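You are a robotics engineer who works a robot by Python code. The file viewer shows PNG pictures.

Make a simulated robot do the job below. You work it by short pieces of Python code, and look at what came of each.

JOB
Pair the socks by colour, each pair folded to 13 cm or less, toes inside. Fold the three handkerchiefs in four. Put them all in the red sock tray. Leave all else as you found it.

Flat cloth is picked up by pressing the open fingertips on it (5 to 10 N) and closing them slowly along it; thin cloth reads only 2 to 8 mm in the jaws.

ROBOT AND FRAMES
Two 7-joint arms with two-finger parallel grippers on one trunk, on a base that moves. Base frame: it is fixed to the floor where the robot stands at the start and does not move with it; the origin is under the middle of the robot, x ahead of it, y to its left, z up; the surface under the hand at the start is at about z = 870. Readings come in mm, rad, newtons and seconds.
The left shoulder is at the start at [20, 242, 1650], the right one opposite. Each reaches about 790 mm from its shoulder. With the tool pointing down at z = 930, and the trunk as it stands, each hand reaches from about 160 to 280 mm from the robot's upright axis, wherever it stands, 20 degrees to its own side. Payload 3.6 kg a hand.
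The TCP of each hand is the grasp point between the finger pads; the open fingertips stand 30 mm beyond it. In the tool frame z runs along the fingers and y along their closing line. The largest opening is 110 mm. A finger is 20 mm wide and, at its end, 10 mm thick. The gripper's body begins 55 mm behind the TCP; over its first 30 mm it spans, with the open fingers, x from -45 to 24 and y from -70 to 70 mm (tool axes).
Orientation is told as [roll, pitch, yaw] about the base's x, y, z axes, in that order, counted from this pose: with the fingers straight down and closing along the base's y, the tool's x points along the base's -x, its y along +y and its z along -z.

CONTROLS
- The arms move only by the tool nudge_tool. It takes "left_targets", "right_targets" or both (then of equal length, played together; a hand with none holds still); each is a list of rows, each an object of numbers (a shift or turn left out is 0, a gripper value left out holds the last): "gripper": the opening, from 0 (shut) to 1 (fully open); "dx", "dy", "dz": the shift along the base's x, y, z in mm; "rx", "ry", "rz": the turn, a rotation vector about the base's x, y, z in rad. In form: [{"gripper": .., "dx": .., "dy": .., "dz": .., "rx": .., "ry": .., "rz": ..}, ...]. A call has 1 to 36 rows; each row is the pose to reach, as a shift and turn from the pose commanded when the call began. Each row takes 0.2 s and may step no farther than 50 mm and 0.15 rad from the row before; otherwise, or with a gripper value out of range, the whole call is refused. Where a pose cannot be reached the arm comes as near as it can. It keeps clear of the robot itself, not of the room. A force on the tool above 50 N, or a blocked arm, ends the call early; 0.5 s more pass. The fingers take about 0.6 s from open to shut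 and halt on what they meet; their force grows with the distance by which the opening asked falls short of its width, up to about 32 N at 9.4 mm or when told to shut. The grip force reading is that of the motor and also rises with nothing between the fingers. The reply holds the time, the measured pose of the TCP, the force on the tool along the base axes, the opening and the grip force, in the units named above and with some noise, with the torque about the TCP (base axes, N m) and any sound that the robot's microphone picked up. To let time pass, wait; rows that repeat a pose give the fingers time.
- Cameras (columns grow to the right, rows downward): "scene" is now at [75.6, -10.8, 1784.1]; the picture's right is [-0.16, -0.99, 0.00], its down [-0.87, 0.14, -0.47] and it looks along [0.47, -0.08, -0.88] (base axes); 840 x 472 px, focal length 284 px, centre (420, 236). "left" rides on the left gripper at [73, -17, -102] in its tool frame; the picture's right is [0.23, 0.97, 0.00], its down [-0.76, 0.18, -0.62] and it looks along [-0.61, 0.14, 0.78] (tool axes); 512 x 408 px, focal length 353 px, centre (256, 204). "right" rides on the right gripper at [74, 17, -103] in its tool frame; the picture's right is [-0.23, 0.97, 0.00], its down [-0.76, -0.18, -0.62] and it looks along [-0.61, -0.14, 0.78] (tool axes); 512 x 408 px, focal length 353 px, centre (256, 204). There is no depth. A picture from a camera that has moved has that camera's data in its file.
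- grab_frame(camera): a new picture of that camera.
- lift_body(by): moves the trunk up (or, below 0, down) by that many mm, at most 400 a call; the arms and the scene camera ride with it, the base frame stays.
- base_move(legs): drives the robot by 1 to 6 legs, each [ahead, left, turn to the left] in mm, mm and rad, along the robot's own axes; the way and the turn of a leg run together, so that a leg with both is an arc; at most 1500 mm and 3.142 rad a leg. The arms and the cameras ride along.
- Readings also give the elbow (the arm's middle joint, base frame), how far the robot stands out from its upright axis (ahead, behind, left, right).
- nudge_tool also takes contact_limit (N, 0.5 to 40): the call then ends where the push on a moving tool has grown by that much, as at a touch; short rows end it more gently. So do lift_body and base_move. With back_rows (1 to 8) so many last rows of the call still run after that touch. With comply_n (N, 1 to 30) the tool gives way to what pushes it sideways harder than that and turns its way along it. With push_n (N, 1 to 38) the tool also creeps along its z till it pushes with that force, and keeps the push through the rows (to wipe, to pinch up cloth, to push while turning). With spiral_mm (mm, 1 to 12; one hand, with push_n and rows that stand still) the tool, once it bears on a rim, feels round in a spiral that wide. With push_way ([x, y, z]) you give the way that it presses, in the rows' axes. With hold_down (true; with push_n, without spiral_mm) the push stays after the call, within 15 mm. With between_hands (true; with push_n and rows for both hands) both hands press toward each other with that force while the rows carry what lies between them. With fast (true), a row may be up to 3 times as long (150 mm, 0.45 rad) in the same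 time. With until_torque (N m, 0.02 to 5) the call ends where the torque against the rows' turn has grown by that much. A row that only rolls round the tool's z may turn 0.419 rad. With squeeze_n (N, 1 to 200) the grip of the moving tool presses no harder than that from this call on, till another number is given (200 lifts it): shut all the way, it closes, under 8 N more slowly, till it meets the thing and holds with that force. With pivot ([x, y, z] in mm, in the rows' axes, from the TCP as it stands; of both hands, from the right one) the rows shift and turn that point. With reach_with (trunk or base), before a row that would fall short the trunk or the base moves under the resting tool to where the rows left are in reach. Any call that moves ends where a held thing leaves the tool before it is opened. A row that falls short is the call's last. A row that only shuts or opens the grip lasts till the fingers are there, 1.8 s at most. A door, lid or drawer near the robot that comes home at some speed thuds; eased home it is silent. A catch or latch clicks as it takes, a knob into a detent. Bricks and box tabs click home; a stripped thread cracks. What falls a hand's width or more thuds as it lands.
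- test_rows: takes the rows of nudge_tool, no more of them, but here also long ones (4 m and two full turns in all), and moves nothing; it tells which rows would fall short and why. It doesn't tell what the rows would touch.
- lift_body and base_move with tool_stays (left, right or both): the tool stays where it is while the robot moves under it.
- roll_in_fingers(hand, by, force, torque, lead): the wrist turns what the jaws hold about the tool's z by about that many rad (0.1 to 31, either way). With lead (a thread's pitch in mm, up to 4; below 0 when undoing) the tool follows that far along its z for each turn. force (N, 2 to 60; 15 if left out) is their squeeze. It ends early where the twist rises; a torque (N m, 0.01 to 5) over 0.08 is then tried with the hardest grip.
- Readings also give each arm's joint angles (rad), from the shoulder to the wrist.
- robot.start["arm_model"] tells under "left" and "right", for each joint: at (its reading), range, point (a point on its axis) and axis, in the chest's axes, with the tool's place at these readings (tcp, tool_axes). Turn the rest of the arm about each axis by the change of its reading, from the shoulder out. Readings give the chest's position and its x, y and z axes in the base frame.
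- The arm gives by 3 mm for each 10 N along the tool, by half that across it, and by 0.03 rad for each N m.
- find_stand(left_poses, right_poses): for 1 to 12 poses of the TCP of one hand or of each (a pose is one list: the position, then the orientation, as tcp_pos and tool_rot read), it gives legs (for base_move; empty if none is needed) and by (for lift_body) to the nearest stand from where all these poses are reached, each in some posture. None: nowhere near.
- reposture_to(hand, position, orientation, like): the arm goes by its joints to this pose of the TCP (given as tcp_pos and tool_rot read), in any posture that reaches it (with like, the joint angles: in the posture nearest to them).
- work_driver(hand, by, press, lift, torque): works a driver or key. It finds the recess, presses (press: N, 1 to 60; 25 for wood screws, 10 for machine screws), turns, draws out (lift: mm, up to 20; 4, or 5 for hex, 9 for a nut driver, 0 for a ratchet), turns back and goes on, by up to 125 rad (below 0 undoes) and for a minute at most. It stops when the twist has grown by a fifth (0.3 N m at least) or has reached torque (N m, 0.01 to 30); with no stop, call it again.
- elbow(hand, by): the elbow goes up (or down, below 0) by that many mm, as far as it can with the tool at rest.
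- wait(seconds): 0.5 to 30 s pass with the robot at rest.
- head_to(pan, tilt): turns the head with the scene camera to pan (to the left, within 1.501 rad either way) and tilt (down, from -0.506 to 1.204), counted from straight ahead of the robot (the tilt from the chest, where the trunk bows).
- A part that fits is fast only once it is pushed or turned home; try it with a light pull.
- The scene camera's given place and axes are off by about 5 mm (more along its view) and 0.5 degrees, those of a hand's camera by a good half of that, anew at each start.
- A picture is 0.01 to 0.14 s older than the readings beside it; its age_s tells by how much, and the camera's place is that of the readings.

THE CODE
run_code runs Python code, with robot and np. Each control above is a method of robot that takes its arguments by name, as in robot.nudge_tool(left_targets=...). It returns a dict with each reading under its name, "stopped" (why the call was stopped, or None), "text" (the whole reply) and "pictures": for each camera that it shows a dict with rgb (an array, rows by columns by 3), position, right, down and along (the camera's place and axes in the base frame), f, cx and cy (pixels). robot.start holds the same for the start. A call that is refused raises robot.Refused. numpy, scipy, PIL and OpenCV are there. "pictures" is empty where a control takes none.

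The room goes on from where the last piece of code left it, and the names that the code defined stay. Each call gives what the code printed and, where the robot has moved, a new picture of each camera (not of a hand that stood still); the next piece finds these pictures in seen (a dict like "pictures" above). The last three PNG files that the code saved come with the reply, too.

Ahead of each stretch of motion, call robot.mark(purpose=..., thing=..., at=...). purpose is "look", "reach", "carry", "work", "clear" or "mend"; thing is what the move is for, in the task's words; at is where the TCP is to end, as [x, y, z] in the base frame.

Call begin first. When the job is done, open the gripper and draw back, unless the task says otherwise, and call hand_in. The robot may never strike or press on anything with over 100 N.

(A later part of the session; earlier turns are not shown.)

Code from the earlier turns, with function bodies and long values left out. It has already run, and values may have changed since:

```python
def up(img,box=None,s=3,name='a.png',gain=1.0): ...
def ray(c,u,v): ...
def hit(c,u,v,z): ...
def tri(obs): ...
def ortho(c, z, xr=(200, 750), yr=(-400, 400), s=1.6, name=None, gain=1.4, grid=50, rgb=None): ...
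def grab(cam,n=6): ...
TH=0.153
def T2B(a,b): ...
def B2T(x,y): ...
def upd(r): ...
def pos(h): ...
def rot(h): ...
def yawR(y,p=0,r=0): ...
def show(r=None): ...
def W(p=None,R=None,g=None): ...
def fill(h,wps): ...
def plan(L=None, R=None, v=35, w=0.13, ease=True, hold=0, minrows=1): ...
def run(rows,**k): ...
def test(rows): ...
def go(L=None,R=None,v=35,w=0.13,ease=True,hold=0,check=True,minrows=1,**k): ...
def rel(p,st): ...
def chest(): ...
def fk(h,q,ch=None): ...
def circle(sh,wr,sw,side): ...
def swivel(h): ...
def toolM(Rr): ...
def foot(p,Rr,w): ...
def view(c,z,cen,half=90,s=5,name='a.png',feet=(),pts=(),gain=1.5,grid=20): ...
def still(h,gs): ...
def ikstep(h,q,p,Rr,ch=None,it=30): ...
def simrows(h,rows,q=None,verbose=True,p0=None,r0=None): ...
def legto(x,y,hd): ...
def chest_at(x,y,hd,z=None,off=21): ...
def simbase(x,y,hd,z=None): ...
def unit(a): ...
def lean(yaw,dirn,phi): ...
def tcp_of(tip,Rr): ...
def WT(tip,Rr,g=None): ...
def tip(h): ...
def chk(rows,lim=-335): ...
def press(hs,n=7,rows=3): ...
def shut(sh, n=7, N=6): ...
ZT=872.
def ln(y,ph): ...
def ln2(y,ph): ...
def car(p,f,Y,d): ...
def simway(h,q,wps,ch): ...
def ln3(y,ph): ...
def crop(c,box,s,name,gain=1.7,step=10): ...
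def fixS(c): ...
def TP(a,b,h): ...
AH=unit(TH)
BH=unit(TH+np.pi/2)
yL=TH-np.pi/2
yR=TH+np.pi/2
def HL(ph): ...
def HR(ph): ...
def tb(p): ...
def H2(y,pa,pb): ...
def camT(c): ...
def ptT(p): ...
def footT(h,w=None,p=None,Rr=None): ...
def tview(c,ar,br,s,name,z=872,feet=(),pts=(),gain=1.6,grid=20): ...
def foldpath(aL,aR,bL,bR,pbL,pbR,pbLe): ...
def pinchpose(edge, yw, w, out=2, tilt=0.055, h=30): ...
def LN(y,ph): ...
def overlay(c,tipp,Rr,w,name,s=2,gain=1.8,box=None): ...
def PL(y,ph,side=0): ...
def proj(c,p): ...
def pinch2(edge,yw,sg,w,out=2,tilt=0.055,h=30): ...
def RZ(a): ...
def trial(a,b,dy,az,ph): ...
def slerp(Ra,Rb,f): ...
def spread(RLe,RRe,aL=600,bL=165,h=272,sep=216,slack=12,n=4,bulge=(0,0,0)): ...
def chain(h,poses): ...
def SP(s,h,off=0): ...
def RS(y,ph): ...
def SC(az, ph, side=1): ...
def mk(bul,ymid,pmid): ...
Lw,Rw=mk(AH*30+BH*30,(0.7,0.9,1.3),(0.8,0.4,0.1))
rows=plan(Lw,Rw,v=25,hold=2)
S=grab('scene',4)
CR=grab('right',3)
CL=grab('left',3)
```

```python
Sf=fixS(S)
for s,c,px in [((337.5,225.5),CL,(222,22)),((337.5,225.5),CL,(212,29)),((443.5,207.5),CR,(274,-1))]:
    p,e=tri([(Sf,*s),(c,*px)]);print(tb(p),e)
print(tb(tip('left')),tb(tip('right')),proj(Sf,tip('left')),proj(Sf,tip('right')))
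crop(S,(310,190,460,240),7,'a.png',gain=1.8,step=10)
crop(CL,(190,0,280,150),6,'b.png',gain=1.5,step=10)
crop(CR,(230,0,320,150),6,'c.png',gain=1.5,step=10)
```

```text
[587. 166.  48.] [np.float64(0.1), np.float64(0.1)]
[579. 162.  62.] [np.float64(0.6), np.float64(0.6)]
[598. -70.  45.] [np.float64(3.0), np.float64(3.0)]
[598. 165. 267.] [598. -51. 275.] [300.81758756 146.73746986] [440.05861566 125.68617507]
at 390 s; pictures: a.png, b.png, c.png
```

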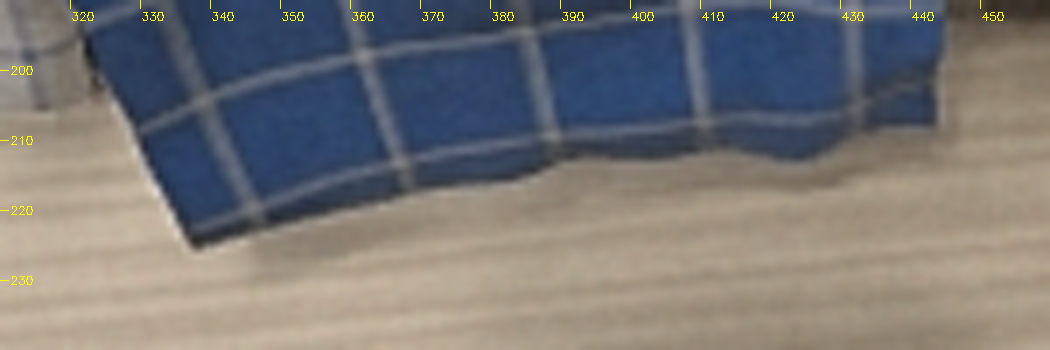

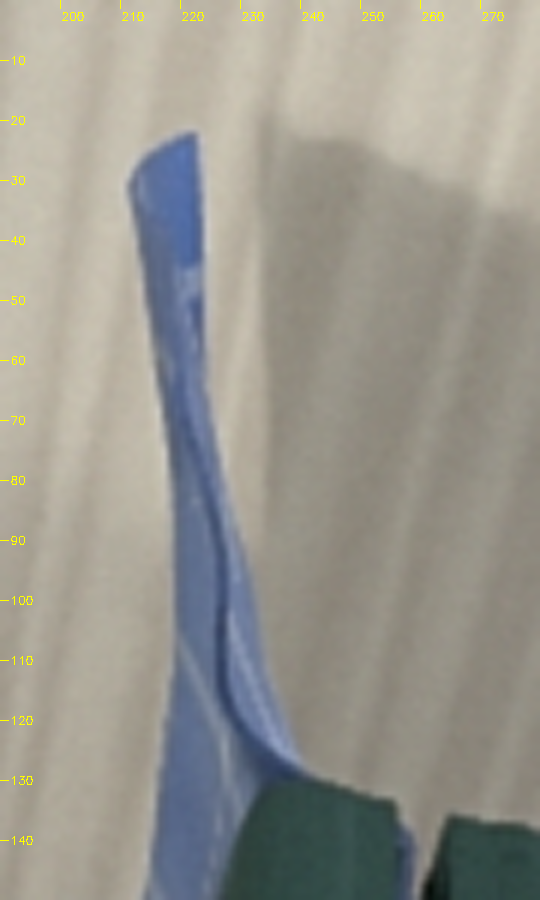

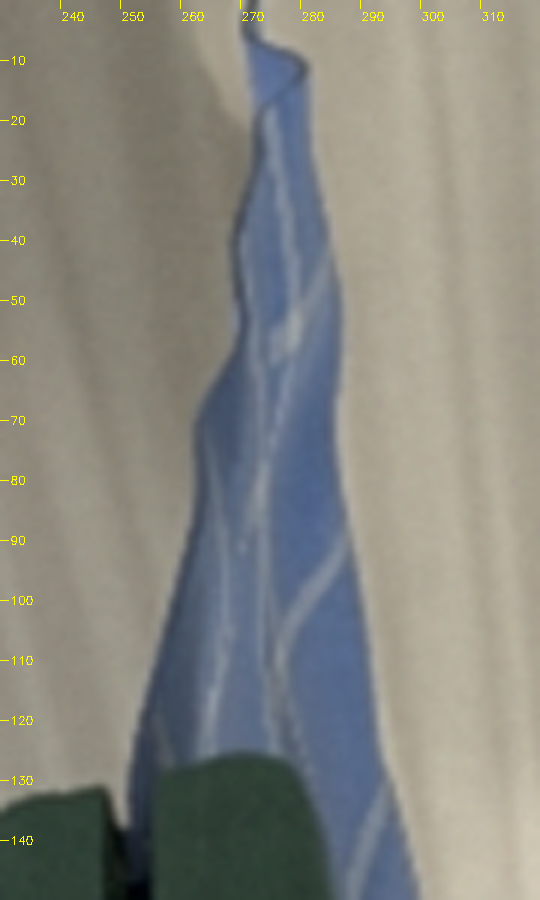

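```python
def laypath(dR=9,bL=167,bR=-53,dh=0):
    pts=[(612,227,.1),(562,208,.1),(524,187,.11),(484,144,.12),(456,104,.14)]
    ex=[(0,1),(-.2,.95),(-.35,.9),(-.45,.8),(-.5,.75)]
    L=[WT(TP(a,bL,h+dh),H2(yL,l,0)) for a,h,l in pts]
    R=[WT(TP(a+e[0]*dR,bR,h+dh+e[1]*dR),H2(yR,l,0)) for (a,h,l),e in zip(pts,ex)]
    return L,R
Lw,Rw=laypath()
chain('right',Rw);print(swivel('right'))
rows=plan(Lw,Rw,v=18,hold=1);print(len(rows['left_targets']),chk(rows))
```

```text
right [609. -53. 266.] [ 1.47  0.48 -1.36  1.77  2.09 -2.11  0.39] 0.0 elb [ 475. -315.  411.]
right [557. -53. 246.] [ 1.44  0.54 -1.4   1.98  2.06 -2.08  0.54] 0.0 elb [ 466. -331.  402.]
right [518. -53. 225.] [ 1.4   0.57 -1.45  2.14  1.99 -2.05  0.65] 0.0 elb [ 459. -339.  390.]
right [476. -53. 181.] [ 1.29  0.58 -1.52  2.26  1.82 -2.03  0.75] 0.0 elb [ 449. -342.  358.]
right [447. -53. 140.] [ 1.17  0.58 -1.59  2.31  1.64 -2.02  0.8 ] 0.0 elb [ 435. -342.  326.]
(82, 1)
right pred elbow end [ 482. -272. 1198.] min b -342 max err 0.0 q [ 1.17  0.58 -1.59  2.31  1.64 -2.02  0.8 ]
elbow near wall
17 False
at 390 s; pictures: scene
```

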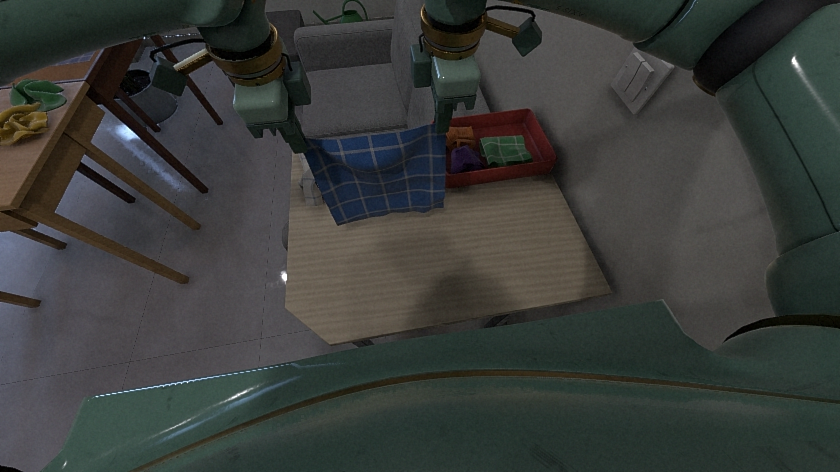

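```python
def laypath(dR=9,bL=172,bR=-48,dh=0,pbR=-0.04):
    pts=[(612,227,.1),(562,208,.1),(524,187,.11),(484,144,.12),(456,104,.14)]
    ex=[(0,1),(-.2,.95),(-.35,.9),(-.45,.8),(-.5,.75)]
    L=[WT(TP(a,bL,h+dh),H2(yL,l,0)) for a,h,l in pts]
    R=[WT(TP(a+e[0]*dR,bR,h+dh+e[1]*dR),H2(yR,l,pbR)) for (a,h,l),e in zip(pts,ex)]
    return L,R
Lw,Rw=laypath()
rows=plan(Lw,Rw,v=18,hold=1);assert chk(rows)
robot.mark(purpose='work',thing='blue handkerchief: lay it flat',at=[float(x) for x in Rw[-1][0]])
r=run(rows);show()
S=grab('scene',5);CR=grab('right',3);CL=grab('left',3)
tview(fixS(S),(400,700),(-130,250),2.6,'a.png',gain=1.8)
up(CL['rgb'],None,2,'b.png',1.5);up(CR['rgb'],None,2,'c.png',1.5)
```

```text
right pred elbow end [ 492. -256. 1205.] min b -329 max err 0.0 q [ 1.21  0.53 -1.63  2.28  1.68 -2.04  0.86]
t=393.6 stopped=None
left p=[420.6, 239.3, 1006.7] r=[0.138, -0.004, -1.417] F=[0.0, 0.0, 0.2] w=1.8 g=32.2 elb=[362.0, 521.2, 1230.1]
right p=[449.4, 22.0, 1012.5] r=[-0.141, 0.044, 1.724] F=[-1.1, -0.1, -0.5] w=1.8 g=32.4 elb=[491.9, -255.1, 1206.0]
base [142.9, 71.0, 0.144] out [370.0, 300.0, 480.0, 440.0] chest [160.2, 73.4, 1321.7]
at 394 s; pictures: scene, right, left, a.png, b.png, c.png
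```

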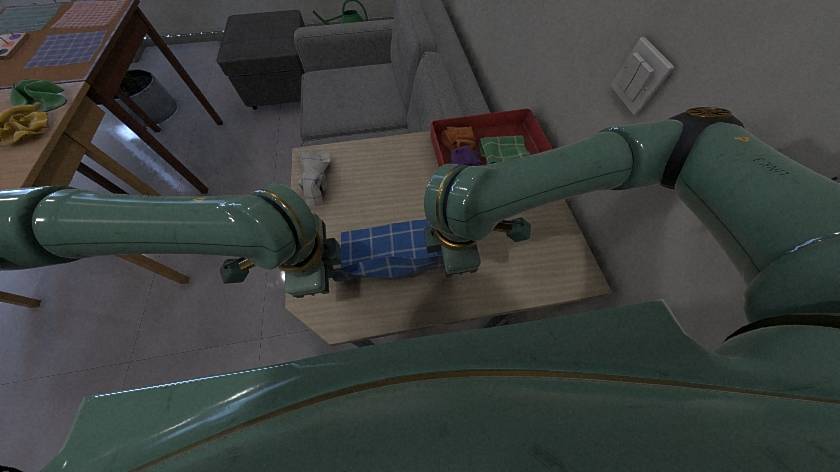

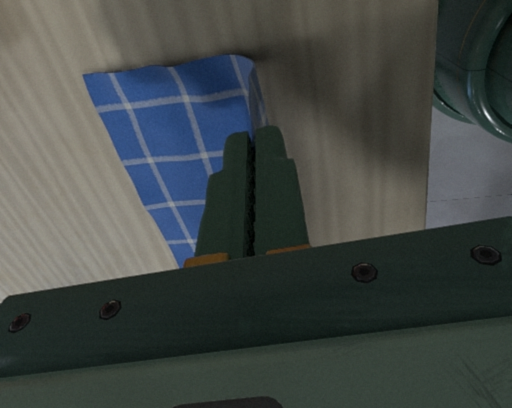

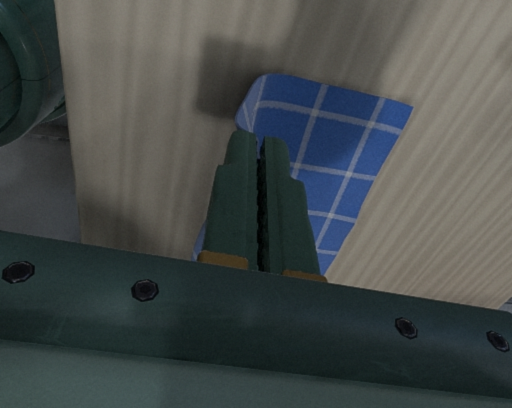

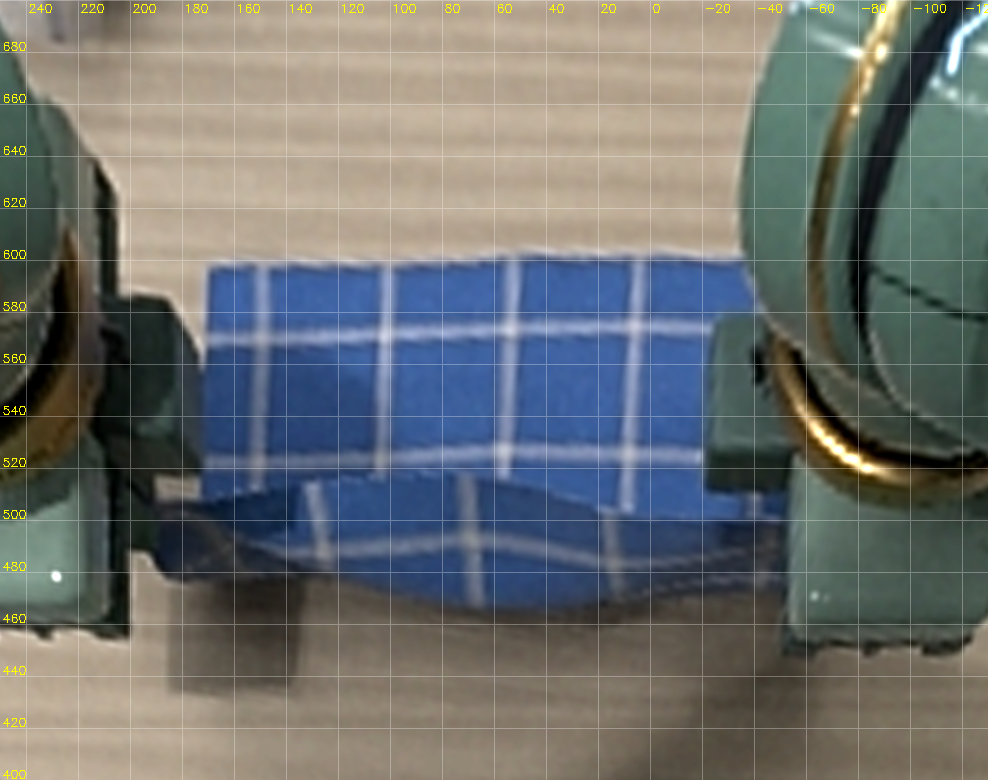

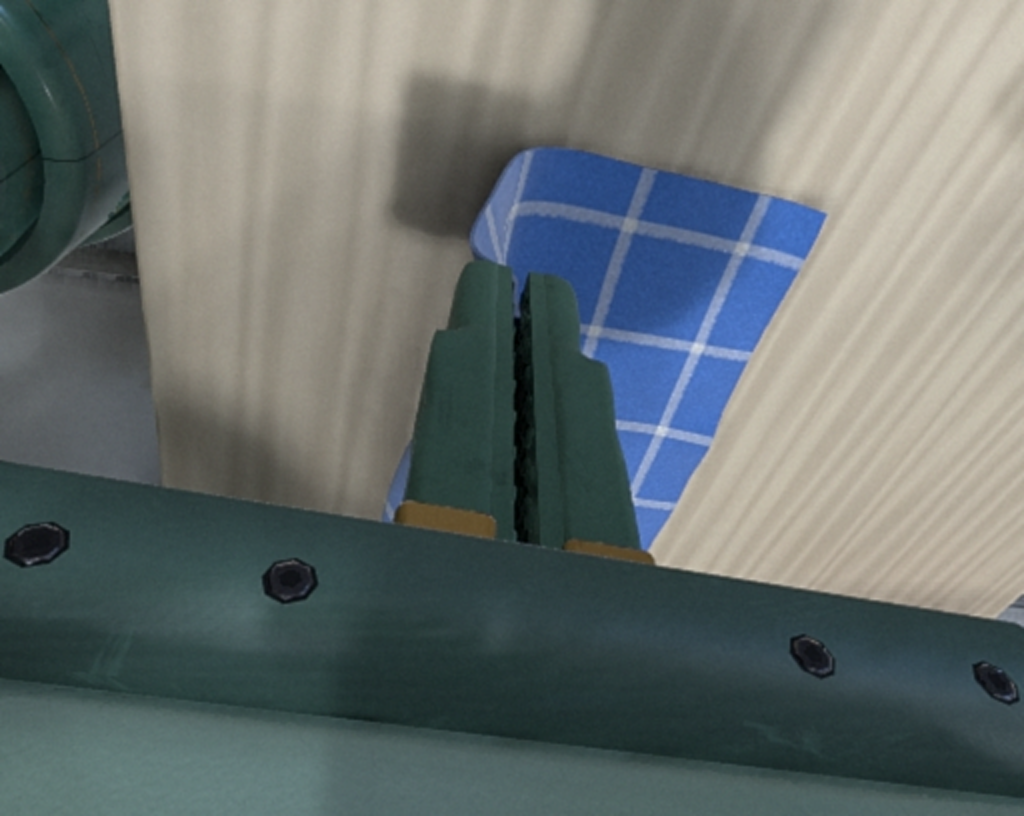

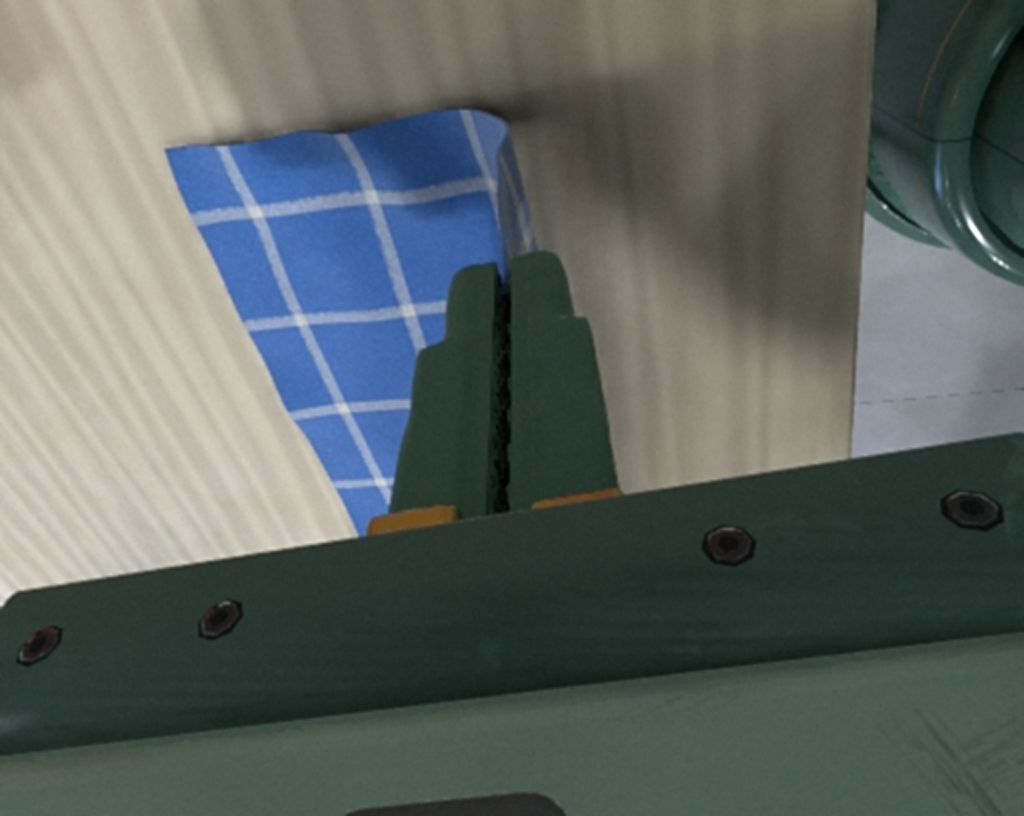

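```python
fl=hit(CL,413,106.5,ZT+2);fr=hit(CR,83,75,ZT+2)
print(tb(fl),tb(fr),np.linalg.norm(fl-fr))
for px in [(371,124),(348.5,173.5),(315,113)]: print('L',tb(hit(CL,*px,ZT+2)))
for px in [(128,106),(150,160),(185,98)]: print('R',tb(hit(CR,*px,ZT+2)))
print(tb(tip('left')),tb(tip('right')))
```

```text
[593. 168.   2.] [595. -69.   2.] 237.92320271841308
L [566. 149.   2.]
L [567. 103.   2.]
L [519. 151.   2.]
R [571. -42.   2.]
R [573.   6.   2.]
R [524. -40.   2.]
[456. 172. 105.] [452. -48. 111.]
at 394 s; pictures: none, as the robot has not moved
```

```python
def foldpath(fL,fR,bL,bR,dL=0,dR=9,pbR=-0.07,b0=None):
    pts=[(-4,98,.05),(24,71,-.05),(50,46,-.15),(74,25,-.22),(94,12,-.26)]
    ex=[(0,1),(.45,.85),(.75,.6),(.9,.3),(1,0)]
    l0,r0=B2T(*tip('left')[:2])[1],B2T(*tip('right')[:2])[1];fr_=[.5,.9,1,1,1]
    L=[WT(TP(fL-113+d+e[0]*dL,l0+(bL-l0)*k,h+e[1]*dL),H2(yL,l,0)) for (d,h,l),e,k in zip(pts,ex,fr_)]
    R=[WT(TP(fR-113+d+e[0]*dR,r0+(bR-r0)*k,h+e[1]*dR),H2(yR,l,pbR)) for (d,h,l),e,k in zip(pts,ex,fr_)]
    return L,R
Lw,Rw=foldpath(593,595,166,-60,dL=-1,dR=9)
rows=plan(Lw,Rw,v=16,hold=1);print(len(rows['left_targets']));assert chk(rows)
robot.mark(purpose='work',thing='blue handkerchief: first fold',at=[float(x) for x in Rw[-1][0]])
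r=run(rows);show()
S=grab('scene',5);CR=grab('right',3);CL=grab('left',3)
tview(fixS(S),(400,700),(-130,250),2.6,'a.png',gain=1.8)
up(CL['rgb'],None,2,'b.png',1.5);up(CR['rgb'],None,2,'c.png',1.5)
```

```text
14
right pred elbow end [ 488. -182. 1167.] min b -328 max err 0.0 q [ 1.09  0.28 -1.44  1.2   1.88 -1.92 -0.02]
t=397.0 stopped=None
left p=[548.3, 251.8, 913.0] r=[-0.253, 0.002, -1.423] F=[-0.3, 0.2, 0.4] w=1.8 g=31.9 elb=[394.8, 448.0, 1188.0]
right p=[594.4, 32.9, 912.6] r=[0.258, 0.065, 1.728] F=[-0.8, -0.3, -0.5] w=1.8 g=32.1 elb=[487.1, -183.9, 1166.9]
base [142.9, 71.0, 0.144] out [550.0, 300.0, 400.0, 370.0] chest [160.3, 73.4, 1321.7]
at 397 s; pictures: scene, right, left, a.png, b.png, c.png
```

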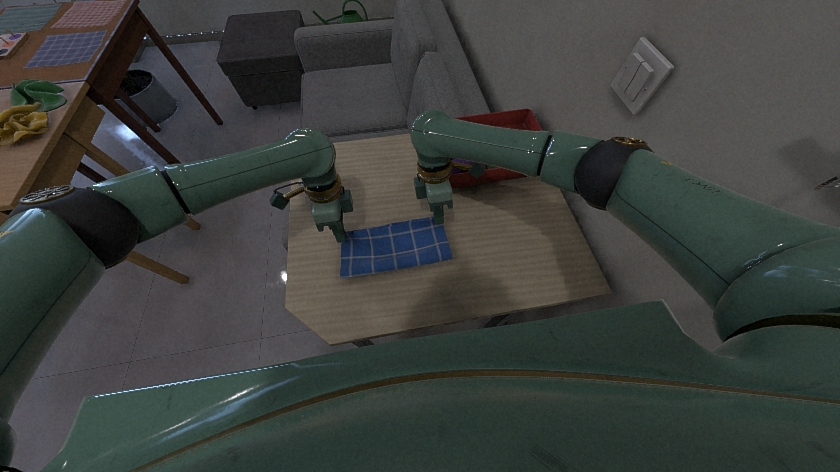

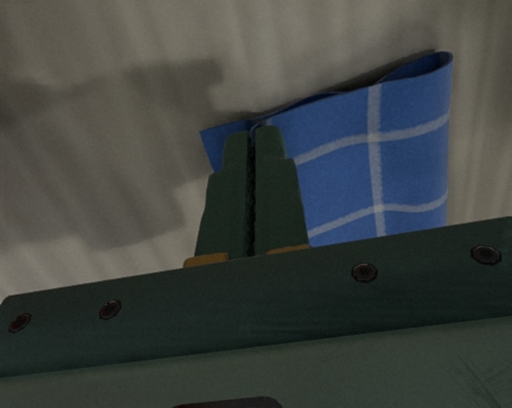

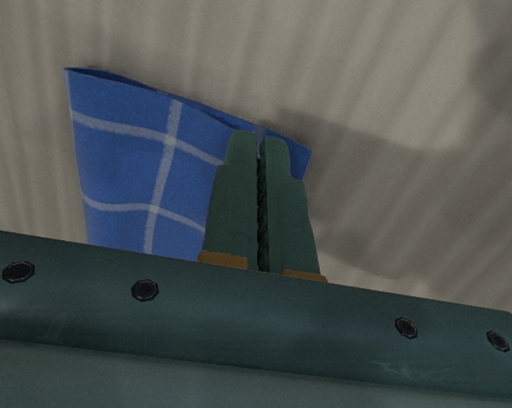

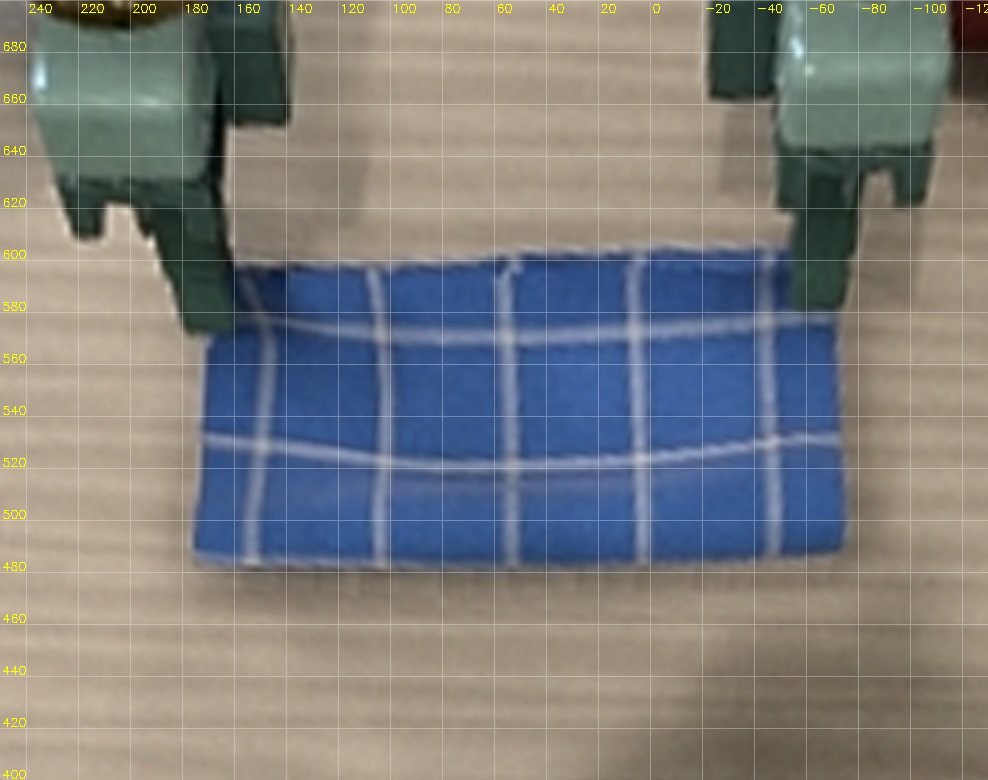

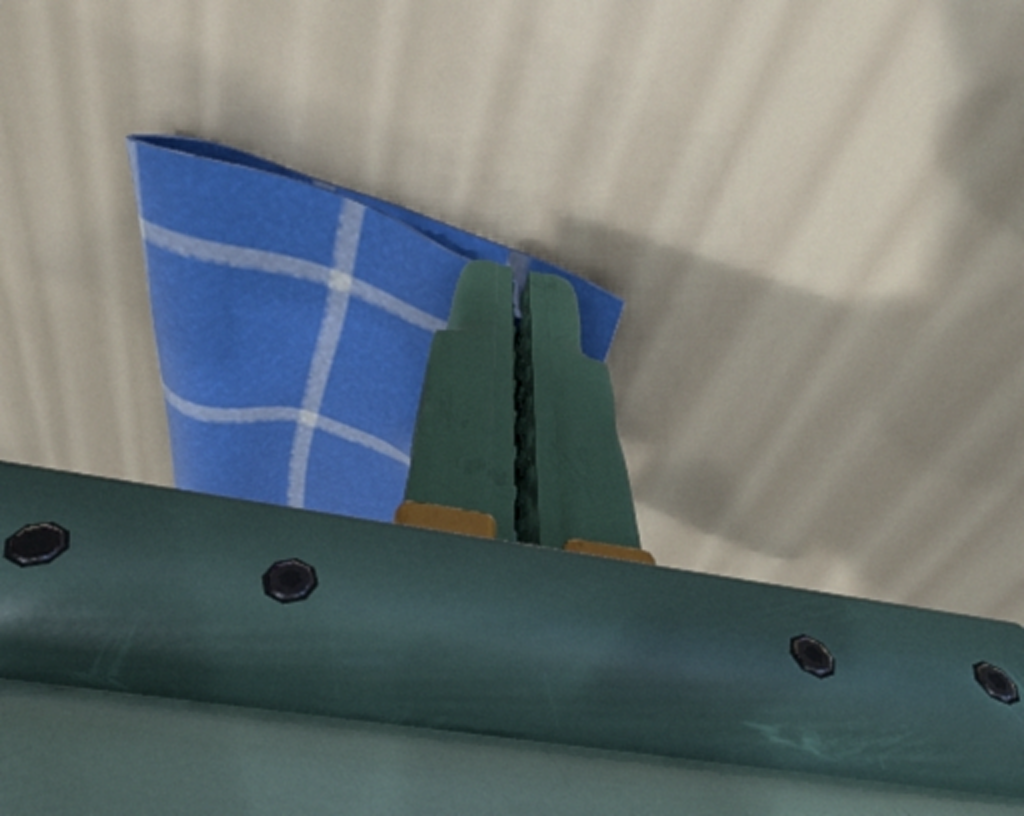

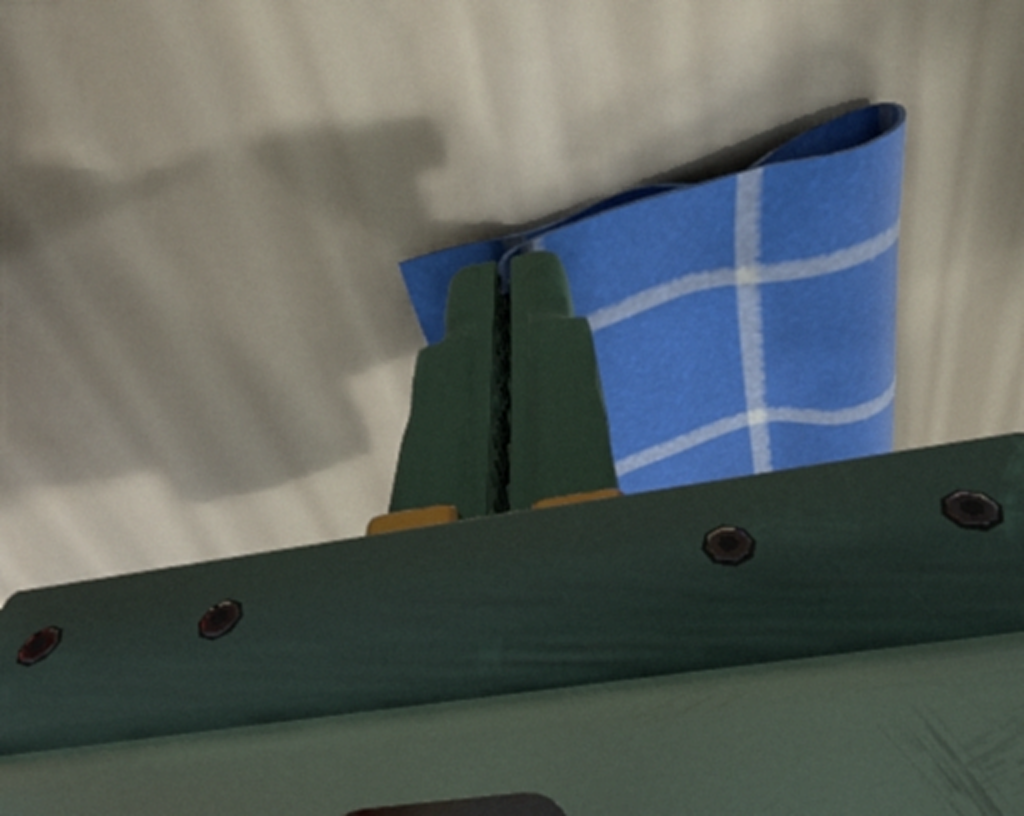

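```python
print('far corners',tb(hit(CL,312,151,ZT+2)),tb(hit(CR,200,131.5,ZT+2)))
for z_ in (5,9):
    print(z_,'72 stripe L',tb(hit(CL,171,140.5,ZT+z_)),tb(hit(CL,154.5,209,ZT+z_)),'R',tb(hit(CR,374,137,ZT+z_)),tb(hit(CR,379,207.5,ZT+z_)))
print('fold ends',tb(hit(CL,64,68,ZT+5)),tb(hit(CR,452,55,ZT+10)))
print(tb(tip('left')),tb(tip('right')))
```

```text
far corners [595. 169.   2.] [605. -72.   2.]
5 72 stripe L [531. 153.   5.] [525. 107.   5.] R [528. -43.   5.] [527.   0.   5.]
9 72 stripe L [533. 155.   9.] [527. 111.   9.] R [530. -45.   9.] [529.  -3.   9.]
fold ends [477. 171.   5.] [492. -72.  10.]
[573. 165.  12.] [585. -60.  12.]
at 397 s; pictures: none, as the robot has not moved
```

```python
Ll=[WT(TP(574,165,12),H2(yL,-.26,0),14),WT(TP(592,165,13),H2(yL,-.26,0),26),WT(TP(606,168,22),H2(yL,-.22,0),26),WT(TP(622,190,75),H2(yL,-.1,0),26)]
Rr_=[WT(TP(588,-60,12),H2(yR,-.26,-.07),14),WT(TP(604,-60,13),H2(yR,-.26,-.07),26),WT(TP(616,-60,22),H2(yR,-.22,-.07),26),WT(TP(620,-50,65),H2(yR-.2,-.1,-.05),28)]
rows=plan(Ll,Rr_,v=[2,9,12,25],ease=False);assert chk(rows)
yS=TH+0.05
pp,Rp,d=pinch2((537,170),yS,-1,32,out=3,tilt=.05,h=36)
Ll2=[WT(TP(660,270,120),H2(yL,.1,0),30),WT(TP(695,325,120),H2(yL,.25,-.1),32)]
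Rr2=[WT(TP(580,60,75),slerp(Rr_[-1][1],Rp,.55),32),WT(pp,Rp,32)]
chain('left',Ll+Ll2);chain('right',Rr_+Rr2)
rows=plan(Ll+Ll2,Rr_+Rr2,v=[2,9,12,25,35,30],ease=False,hold=1);print(len(rows['left_targets']));assert chk(rows)
robot.mark(purpose='reach',thing='blue handkerchief: let go, then its left short edge',at=[float(x) for x in Rr2[-1][0]])
r=run(rows);show()
S=grab('scene',5);CR=grab('right',4);CL=grab('left',5)
tview(fixS(S),(400,700),(-130,250),2.6,'a.png',gain=1.8)
up(CL['rgb'],None,2,'b.png',1.3)
p2,R2,d=pinch2((537,170),yS,-1,32,out=3,tilt=.05,h=3)
overlay(CR,p2,R2,32,'c.png')
```

```text
right pred elbow end [ 501. -191. 1196.] min b -265 max err 0.0 q [ 1.19  0.32 -1.43  1.34  1.84 -1.91  0.25]
left [582. 165.  41.] [ 1.17  0.39 -1.59  1.32  1.94 -1.72 -0.09] 0.0 elb [459. 380. 316.]
left [600. 165.  42.] [ 1.18  0.35 -1.58  1.22  1.96 -1.73 -0.15] 0.0 elb [464. 368. 317.]
left [613. 168.  51.] [ 1.19  0.36 -1.57  1.23  1.94 -1.73 -0.16] 0.0 elb [466. 370. 323.]
left [625. 190. 105.] [ 1.29  0.49 -1.56  1.44  1.91 -1.74 -0.07] 0.0 elb [464. 409. 353.]
left [657. 270. 150.] [ 1.33  0.72 -1.49  1.59  1.77 -1.68 -0.17] 0.0 elb [434. 472. 377.]
left [688. 328. 149.] [ 1.24  0.86 -1.38  1.56  1.65 -1.43 -0.44] 0.0 elb [402. 506. 370.]
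right [596. -58.  41.] [ 1.09  0.27 -1.43  1.19  1.88 -1.93 -0.03] 0.0 elb [ 455. -252.  295.]
right [612. -58.  42.] [ 1.1   0.23 -1.42  1.09  1.88 -1.93 -0.09] 0.0 elb [ 459. -239.  298.]
right [623. -58.  51.] [ 1.12  0.24 -1.41  1.1   1.86 -1.92 -0.09] 0.0 elb [ 462. -241.  303.]
right [623. -49.  95.] [ 1.19  0.32 -1.43  1.34  1.84 -1.91  0.25] 0.0 elb [ 466. -265.  324.]
right [581.  61. 105.] [ 1.25  0.1  -1.56  1.36  1.82 -1.83  1.2 ] 0.0 elb [ 479. -198.  334.]
right [538. 159.  66.] [ 1.18 -0.2  -1.67  1.13  1.7  -1.73  1.87] 0.0 elb [ 458. -103.  318.]
19
right pred elbow end [ 469.  -32. 1191.] min b -261 max err 0.0 q [ 1.18 -0.2  -1.67  1.13  1.7  -1.73  1.87]
t=401.2 stopped=None
left p=[630.2, 429.5, 1020.0] r=[0.244, -0.1, -1.417] F=[-0.1, 0.0, 0.4] w=32.2 g=0.0 elb=[320.0, 561.0, 1240.1]
right p=[507.1, 238.9, 938.0] r=[-0.049, 0.004, 0.199] F=[-0.5, -0.3, -0.4] w=31.7 g=0.0 elb=[468.9, -31.9, 1191.0]
base [142.9, 70.9, 0.144] out [580.0, 300.0, 530.0, 300.0] chest [160.5, 73.1, 1321.7]
at 401 s; pictures: scene, right, left, a.png, b.png, c.png
```

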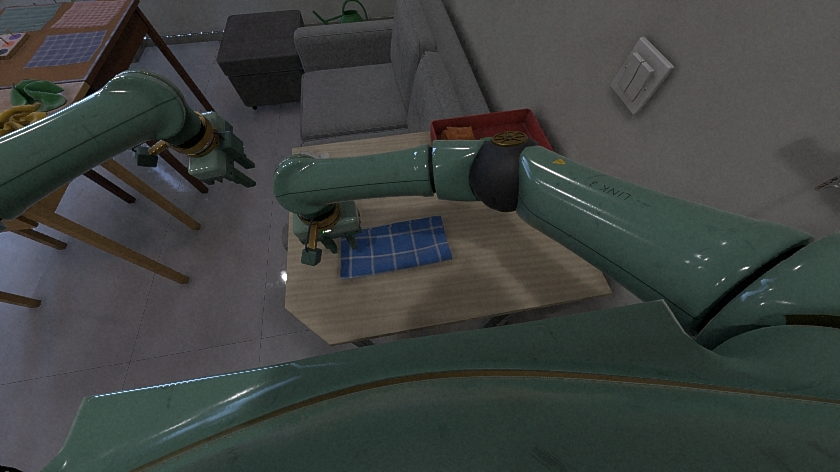

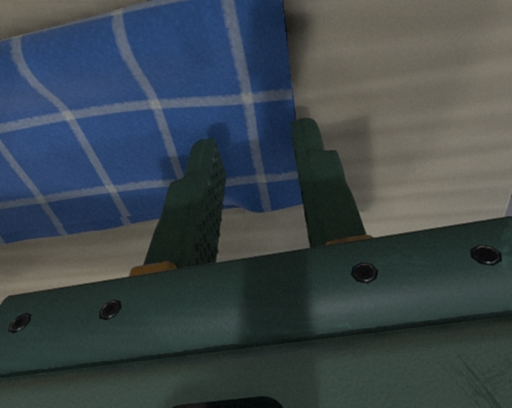

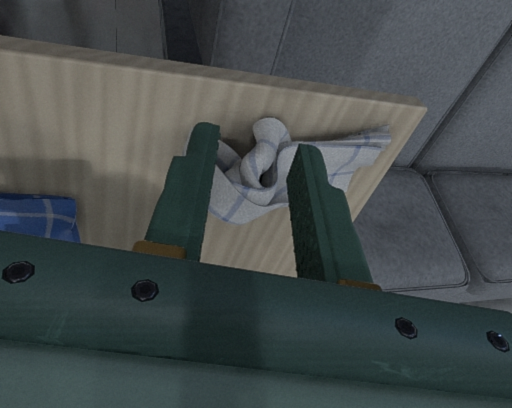

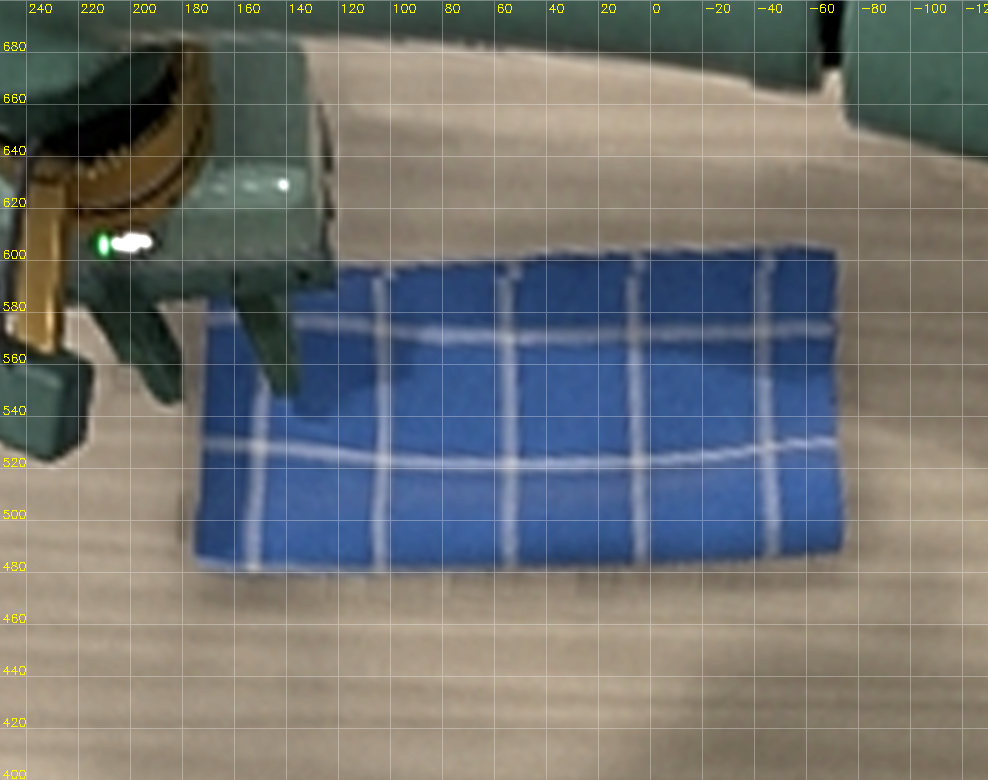

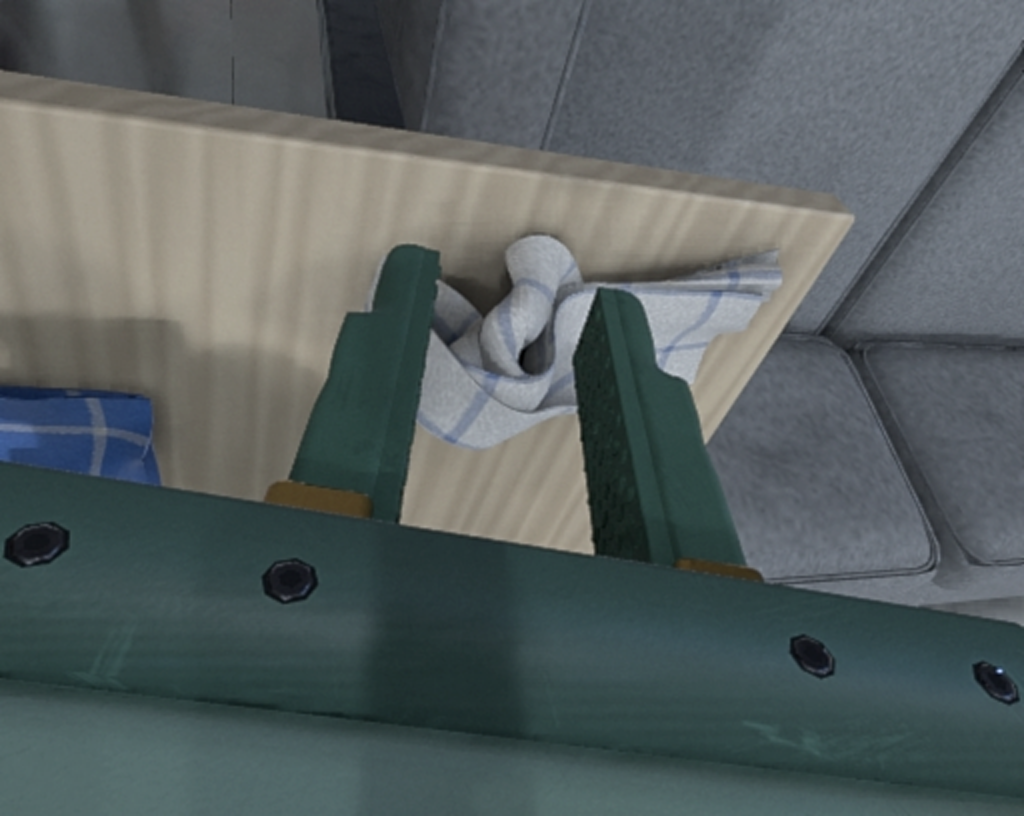

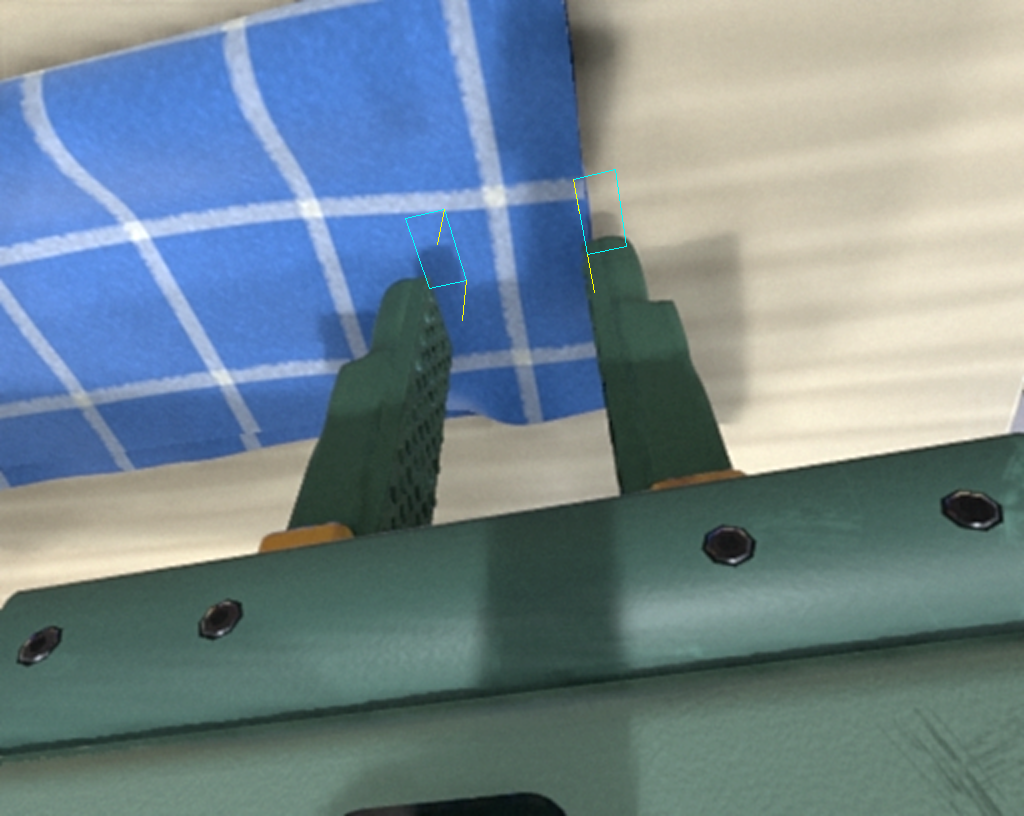

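```python
for px in [(283.5,10),(292,95),(298,175),(302,204)]: print(tb(hit(CR,*px,ZT+4)),tb(hit(CR,*px,ZT+8)))
for px in [(247,98),(156,104),(67,116),(261,178),(112,188.5)]: print(tb(hit(CR,*px,ZT+5)))
Sf=fixS(S)
for px in [(441.5,216),(452,259),(341,277)]: print('S',tb(hit(Sf,*px,ZT+4)))
```

```text
[493. 176.   4.] [492. 176.   8.]
[529. 175.   4.] [528. 175.   8.]
[575. 173.   4.] [573. 173.   8.]
[596. 173.   4.] [593. 173.   8.]
[527. 154.   5.]
[523. 109.   5.]
[521.  61.   5.]
[574. 152.   5.]
[568.  64.   5.]
S [600. -72.   4.]
S [486. -72.   4.]
S [485. 173.   4.]
at 401 s; pictures: none, as the robot has not moved
```

```python
yS=TH+0.0
e0=np.array([538.,175.]);dS=np.array([6.,-247]);dS/=np.linalg.norm(dS)
p2,R2,d=pinch2(tuple(e0),yS,-1,32,out=3,tilt=.05,h=6)
robot.mark(purpose='reach',thing='blue handkerchief left short edge',at=[float(x) for x in tcp_of(p2,R2)])
r=go(R=[WT(p2,R2,32)],v=14)
press(['right'])
shut({'right':d*11},N=5)
show()
CR=grab('right',3);CL=grab('left',3)
up(CR['rgb'],None,2,'a.png',1.5)
```

```text
press [([507.3, 243.4, 901.3], [-1.0, -0.7, 8.6])] 404.1
shut [([507.9, 233.8, 902.3], [-0.8, 1.6, 6.0], 2.5, 30.6)] 405.6
t=405.6 stopped=None
left p=[629.7, 429.5, 1020.4] r=[0.244, -0.1, -1.417] F=[0.1, 0.0, 0.5] w=32.2 g=0.1 elb=[321.0, 561.0, 1240.0]
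right p=[507.9, 233.8, 902.3] r=[-0.045, -0.004, 0.16] F=[-0.8, 1.6, 6.0] w=2.5 g=30.6 elb=[459.0, -32.0, 1173.1]
base [142.9, 71.0, 0.144] out [580.0, 300.0, 530.0, 300.0] chest [160.2, 73.8, 1321.8]
at 406 s; pictures: scene, right, a.png
```

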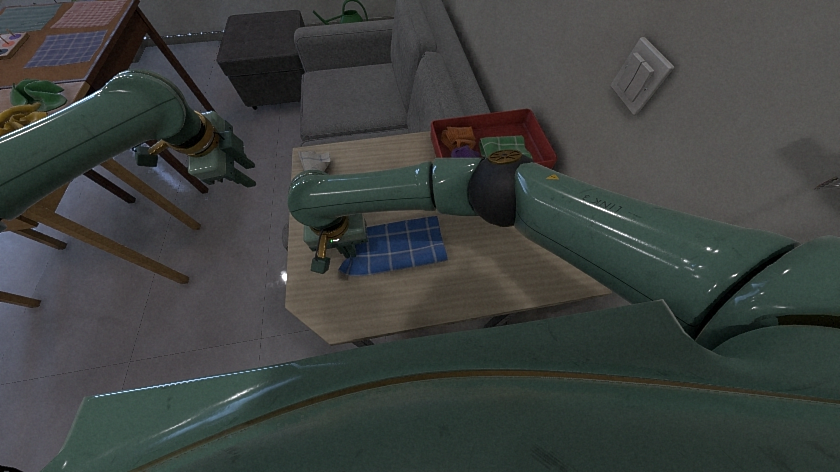

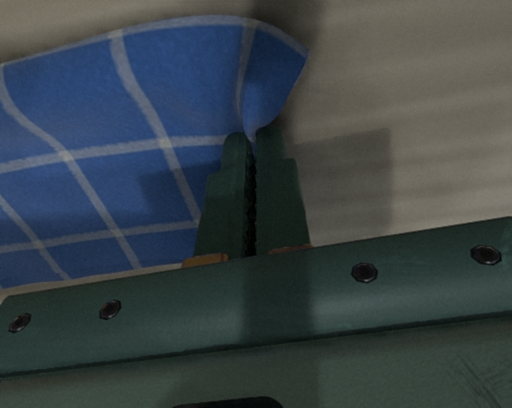

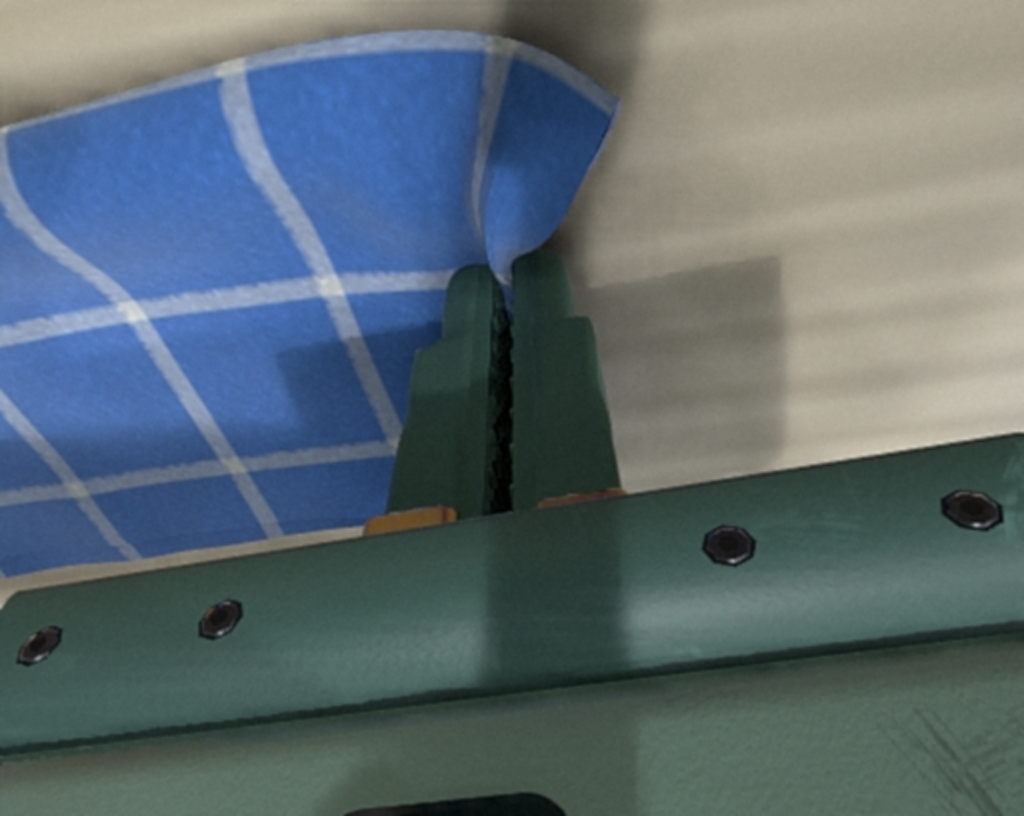

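```python
t0=tip('right');print(tb(t0))
e0=np.array([538.,183.])
Rw=[WT(t0+[0,0,3],rot('right'),0),WT(t0+[0,0,16],rot('right'),0),WT(SP(40,55),RS(yS,-.05)),WT(SP(70,92),RS(yS,.02))]
rows=plan(None,Rw,v=[2,7,16,18],ease=False,hold=1);assert chk(rows)
robot.mark(purpose='work',thing='blue handkerchief: second fold',at=[float(x) for x in tcp_of(SP(231,13),RS(yS,.3))])
r=run(rows,squeeze_n=200);show()
S=grab('scene',4);CR=grab('right',3);CL=grab('left',3)
crop(S,(300,180,480,300),6,'a.png',gain=1.8,step=20)
up(CR['rgb'],None,2,'b.png',1.5);up(CL['rgb'],None,2,'c.png',1.5)
```

```text
[538. 152.   0.]
right pred elbow end [ 503.  -98. 1216.] min b -173 max err 0.0 q [ 1.29  0.02 -1.61  1.48  1.79 -1.78  2.02]
t=408.0 stopped=None
left p=[629.8, 429.8, 1020.2] r=[0.244, -0.1, -1.417] F=[-0.3, 0.3, 0.6] w=32.2 g=0.2 elb=[320.0, 561.0, 1239.9]
right p=[517.4, 191.9, 991.6] r=[0.014, -0.002, 0.145] F=[-0.7, -0.2, -0.5] w=2.5 g=29.7 elb=[503.0, -99.0, 1214.9]
base [142.9, 71.0, 0.144] out [580.0, 300.0, 530.0, 300.0] chest [160.4, 74.1, 1321.9]
at 408 s; pictures: scene, right, a.png, b.png, c.png
```

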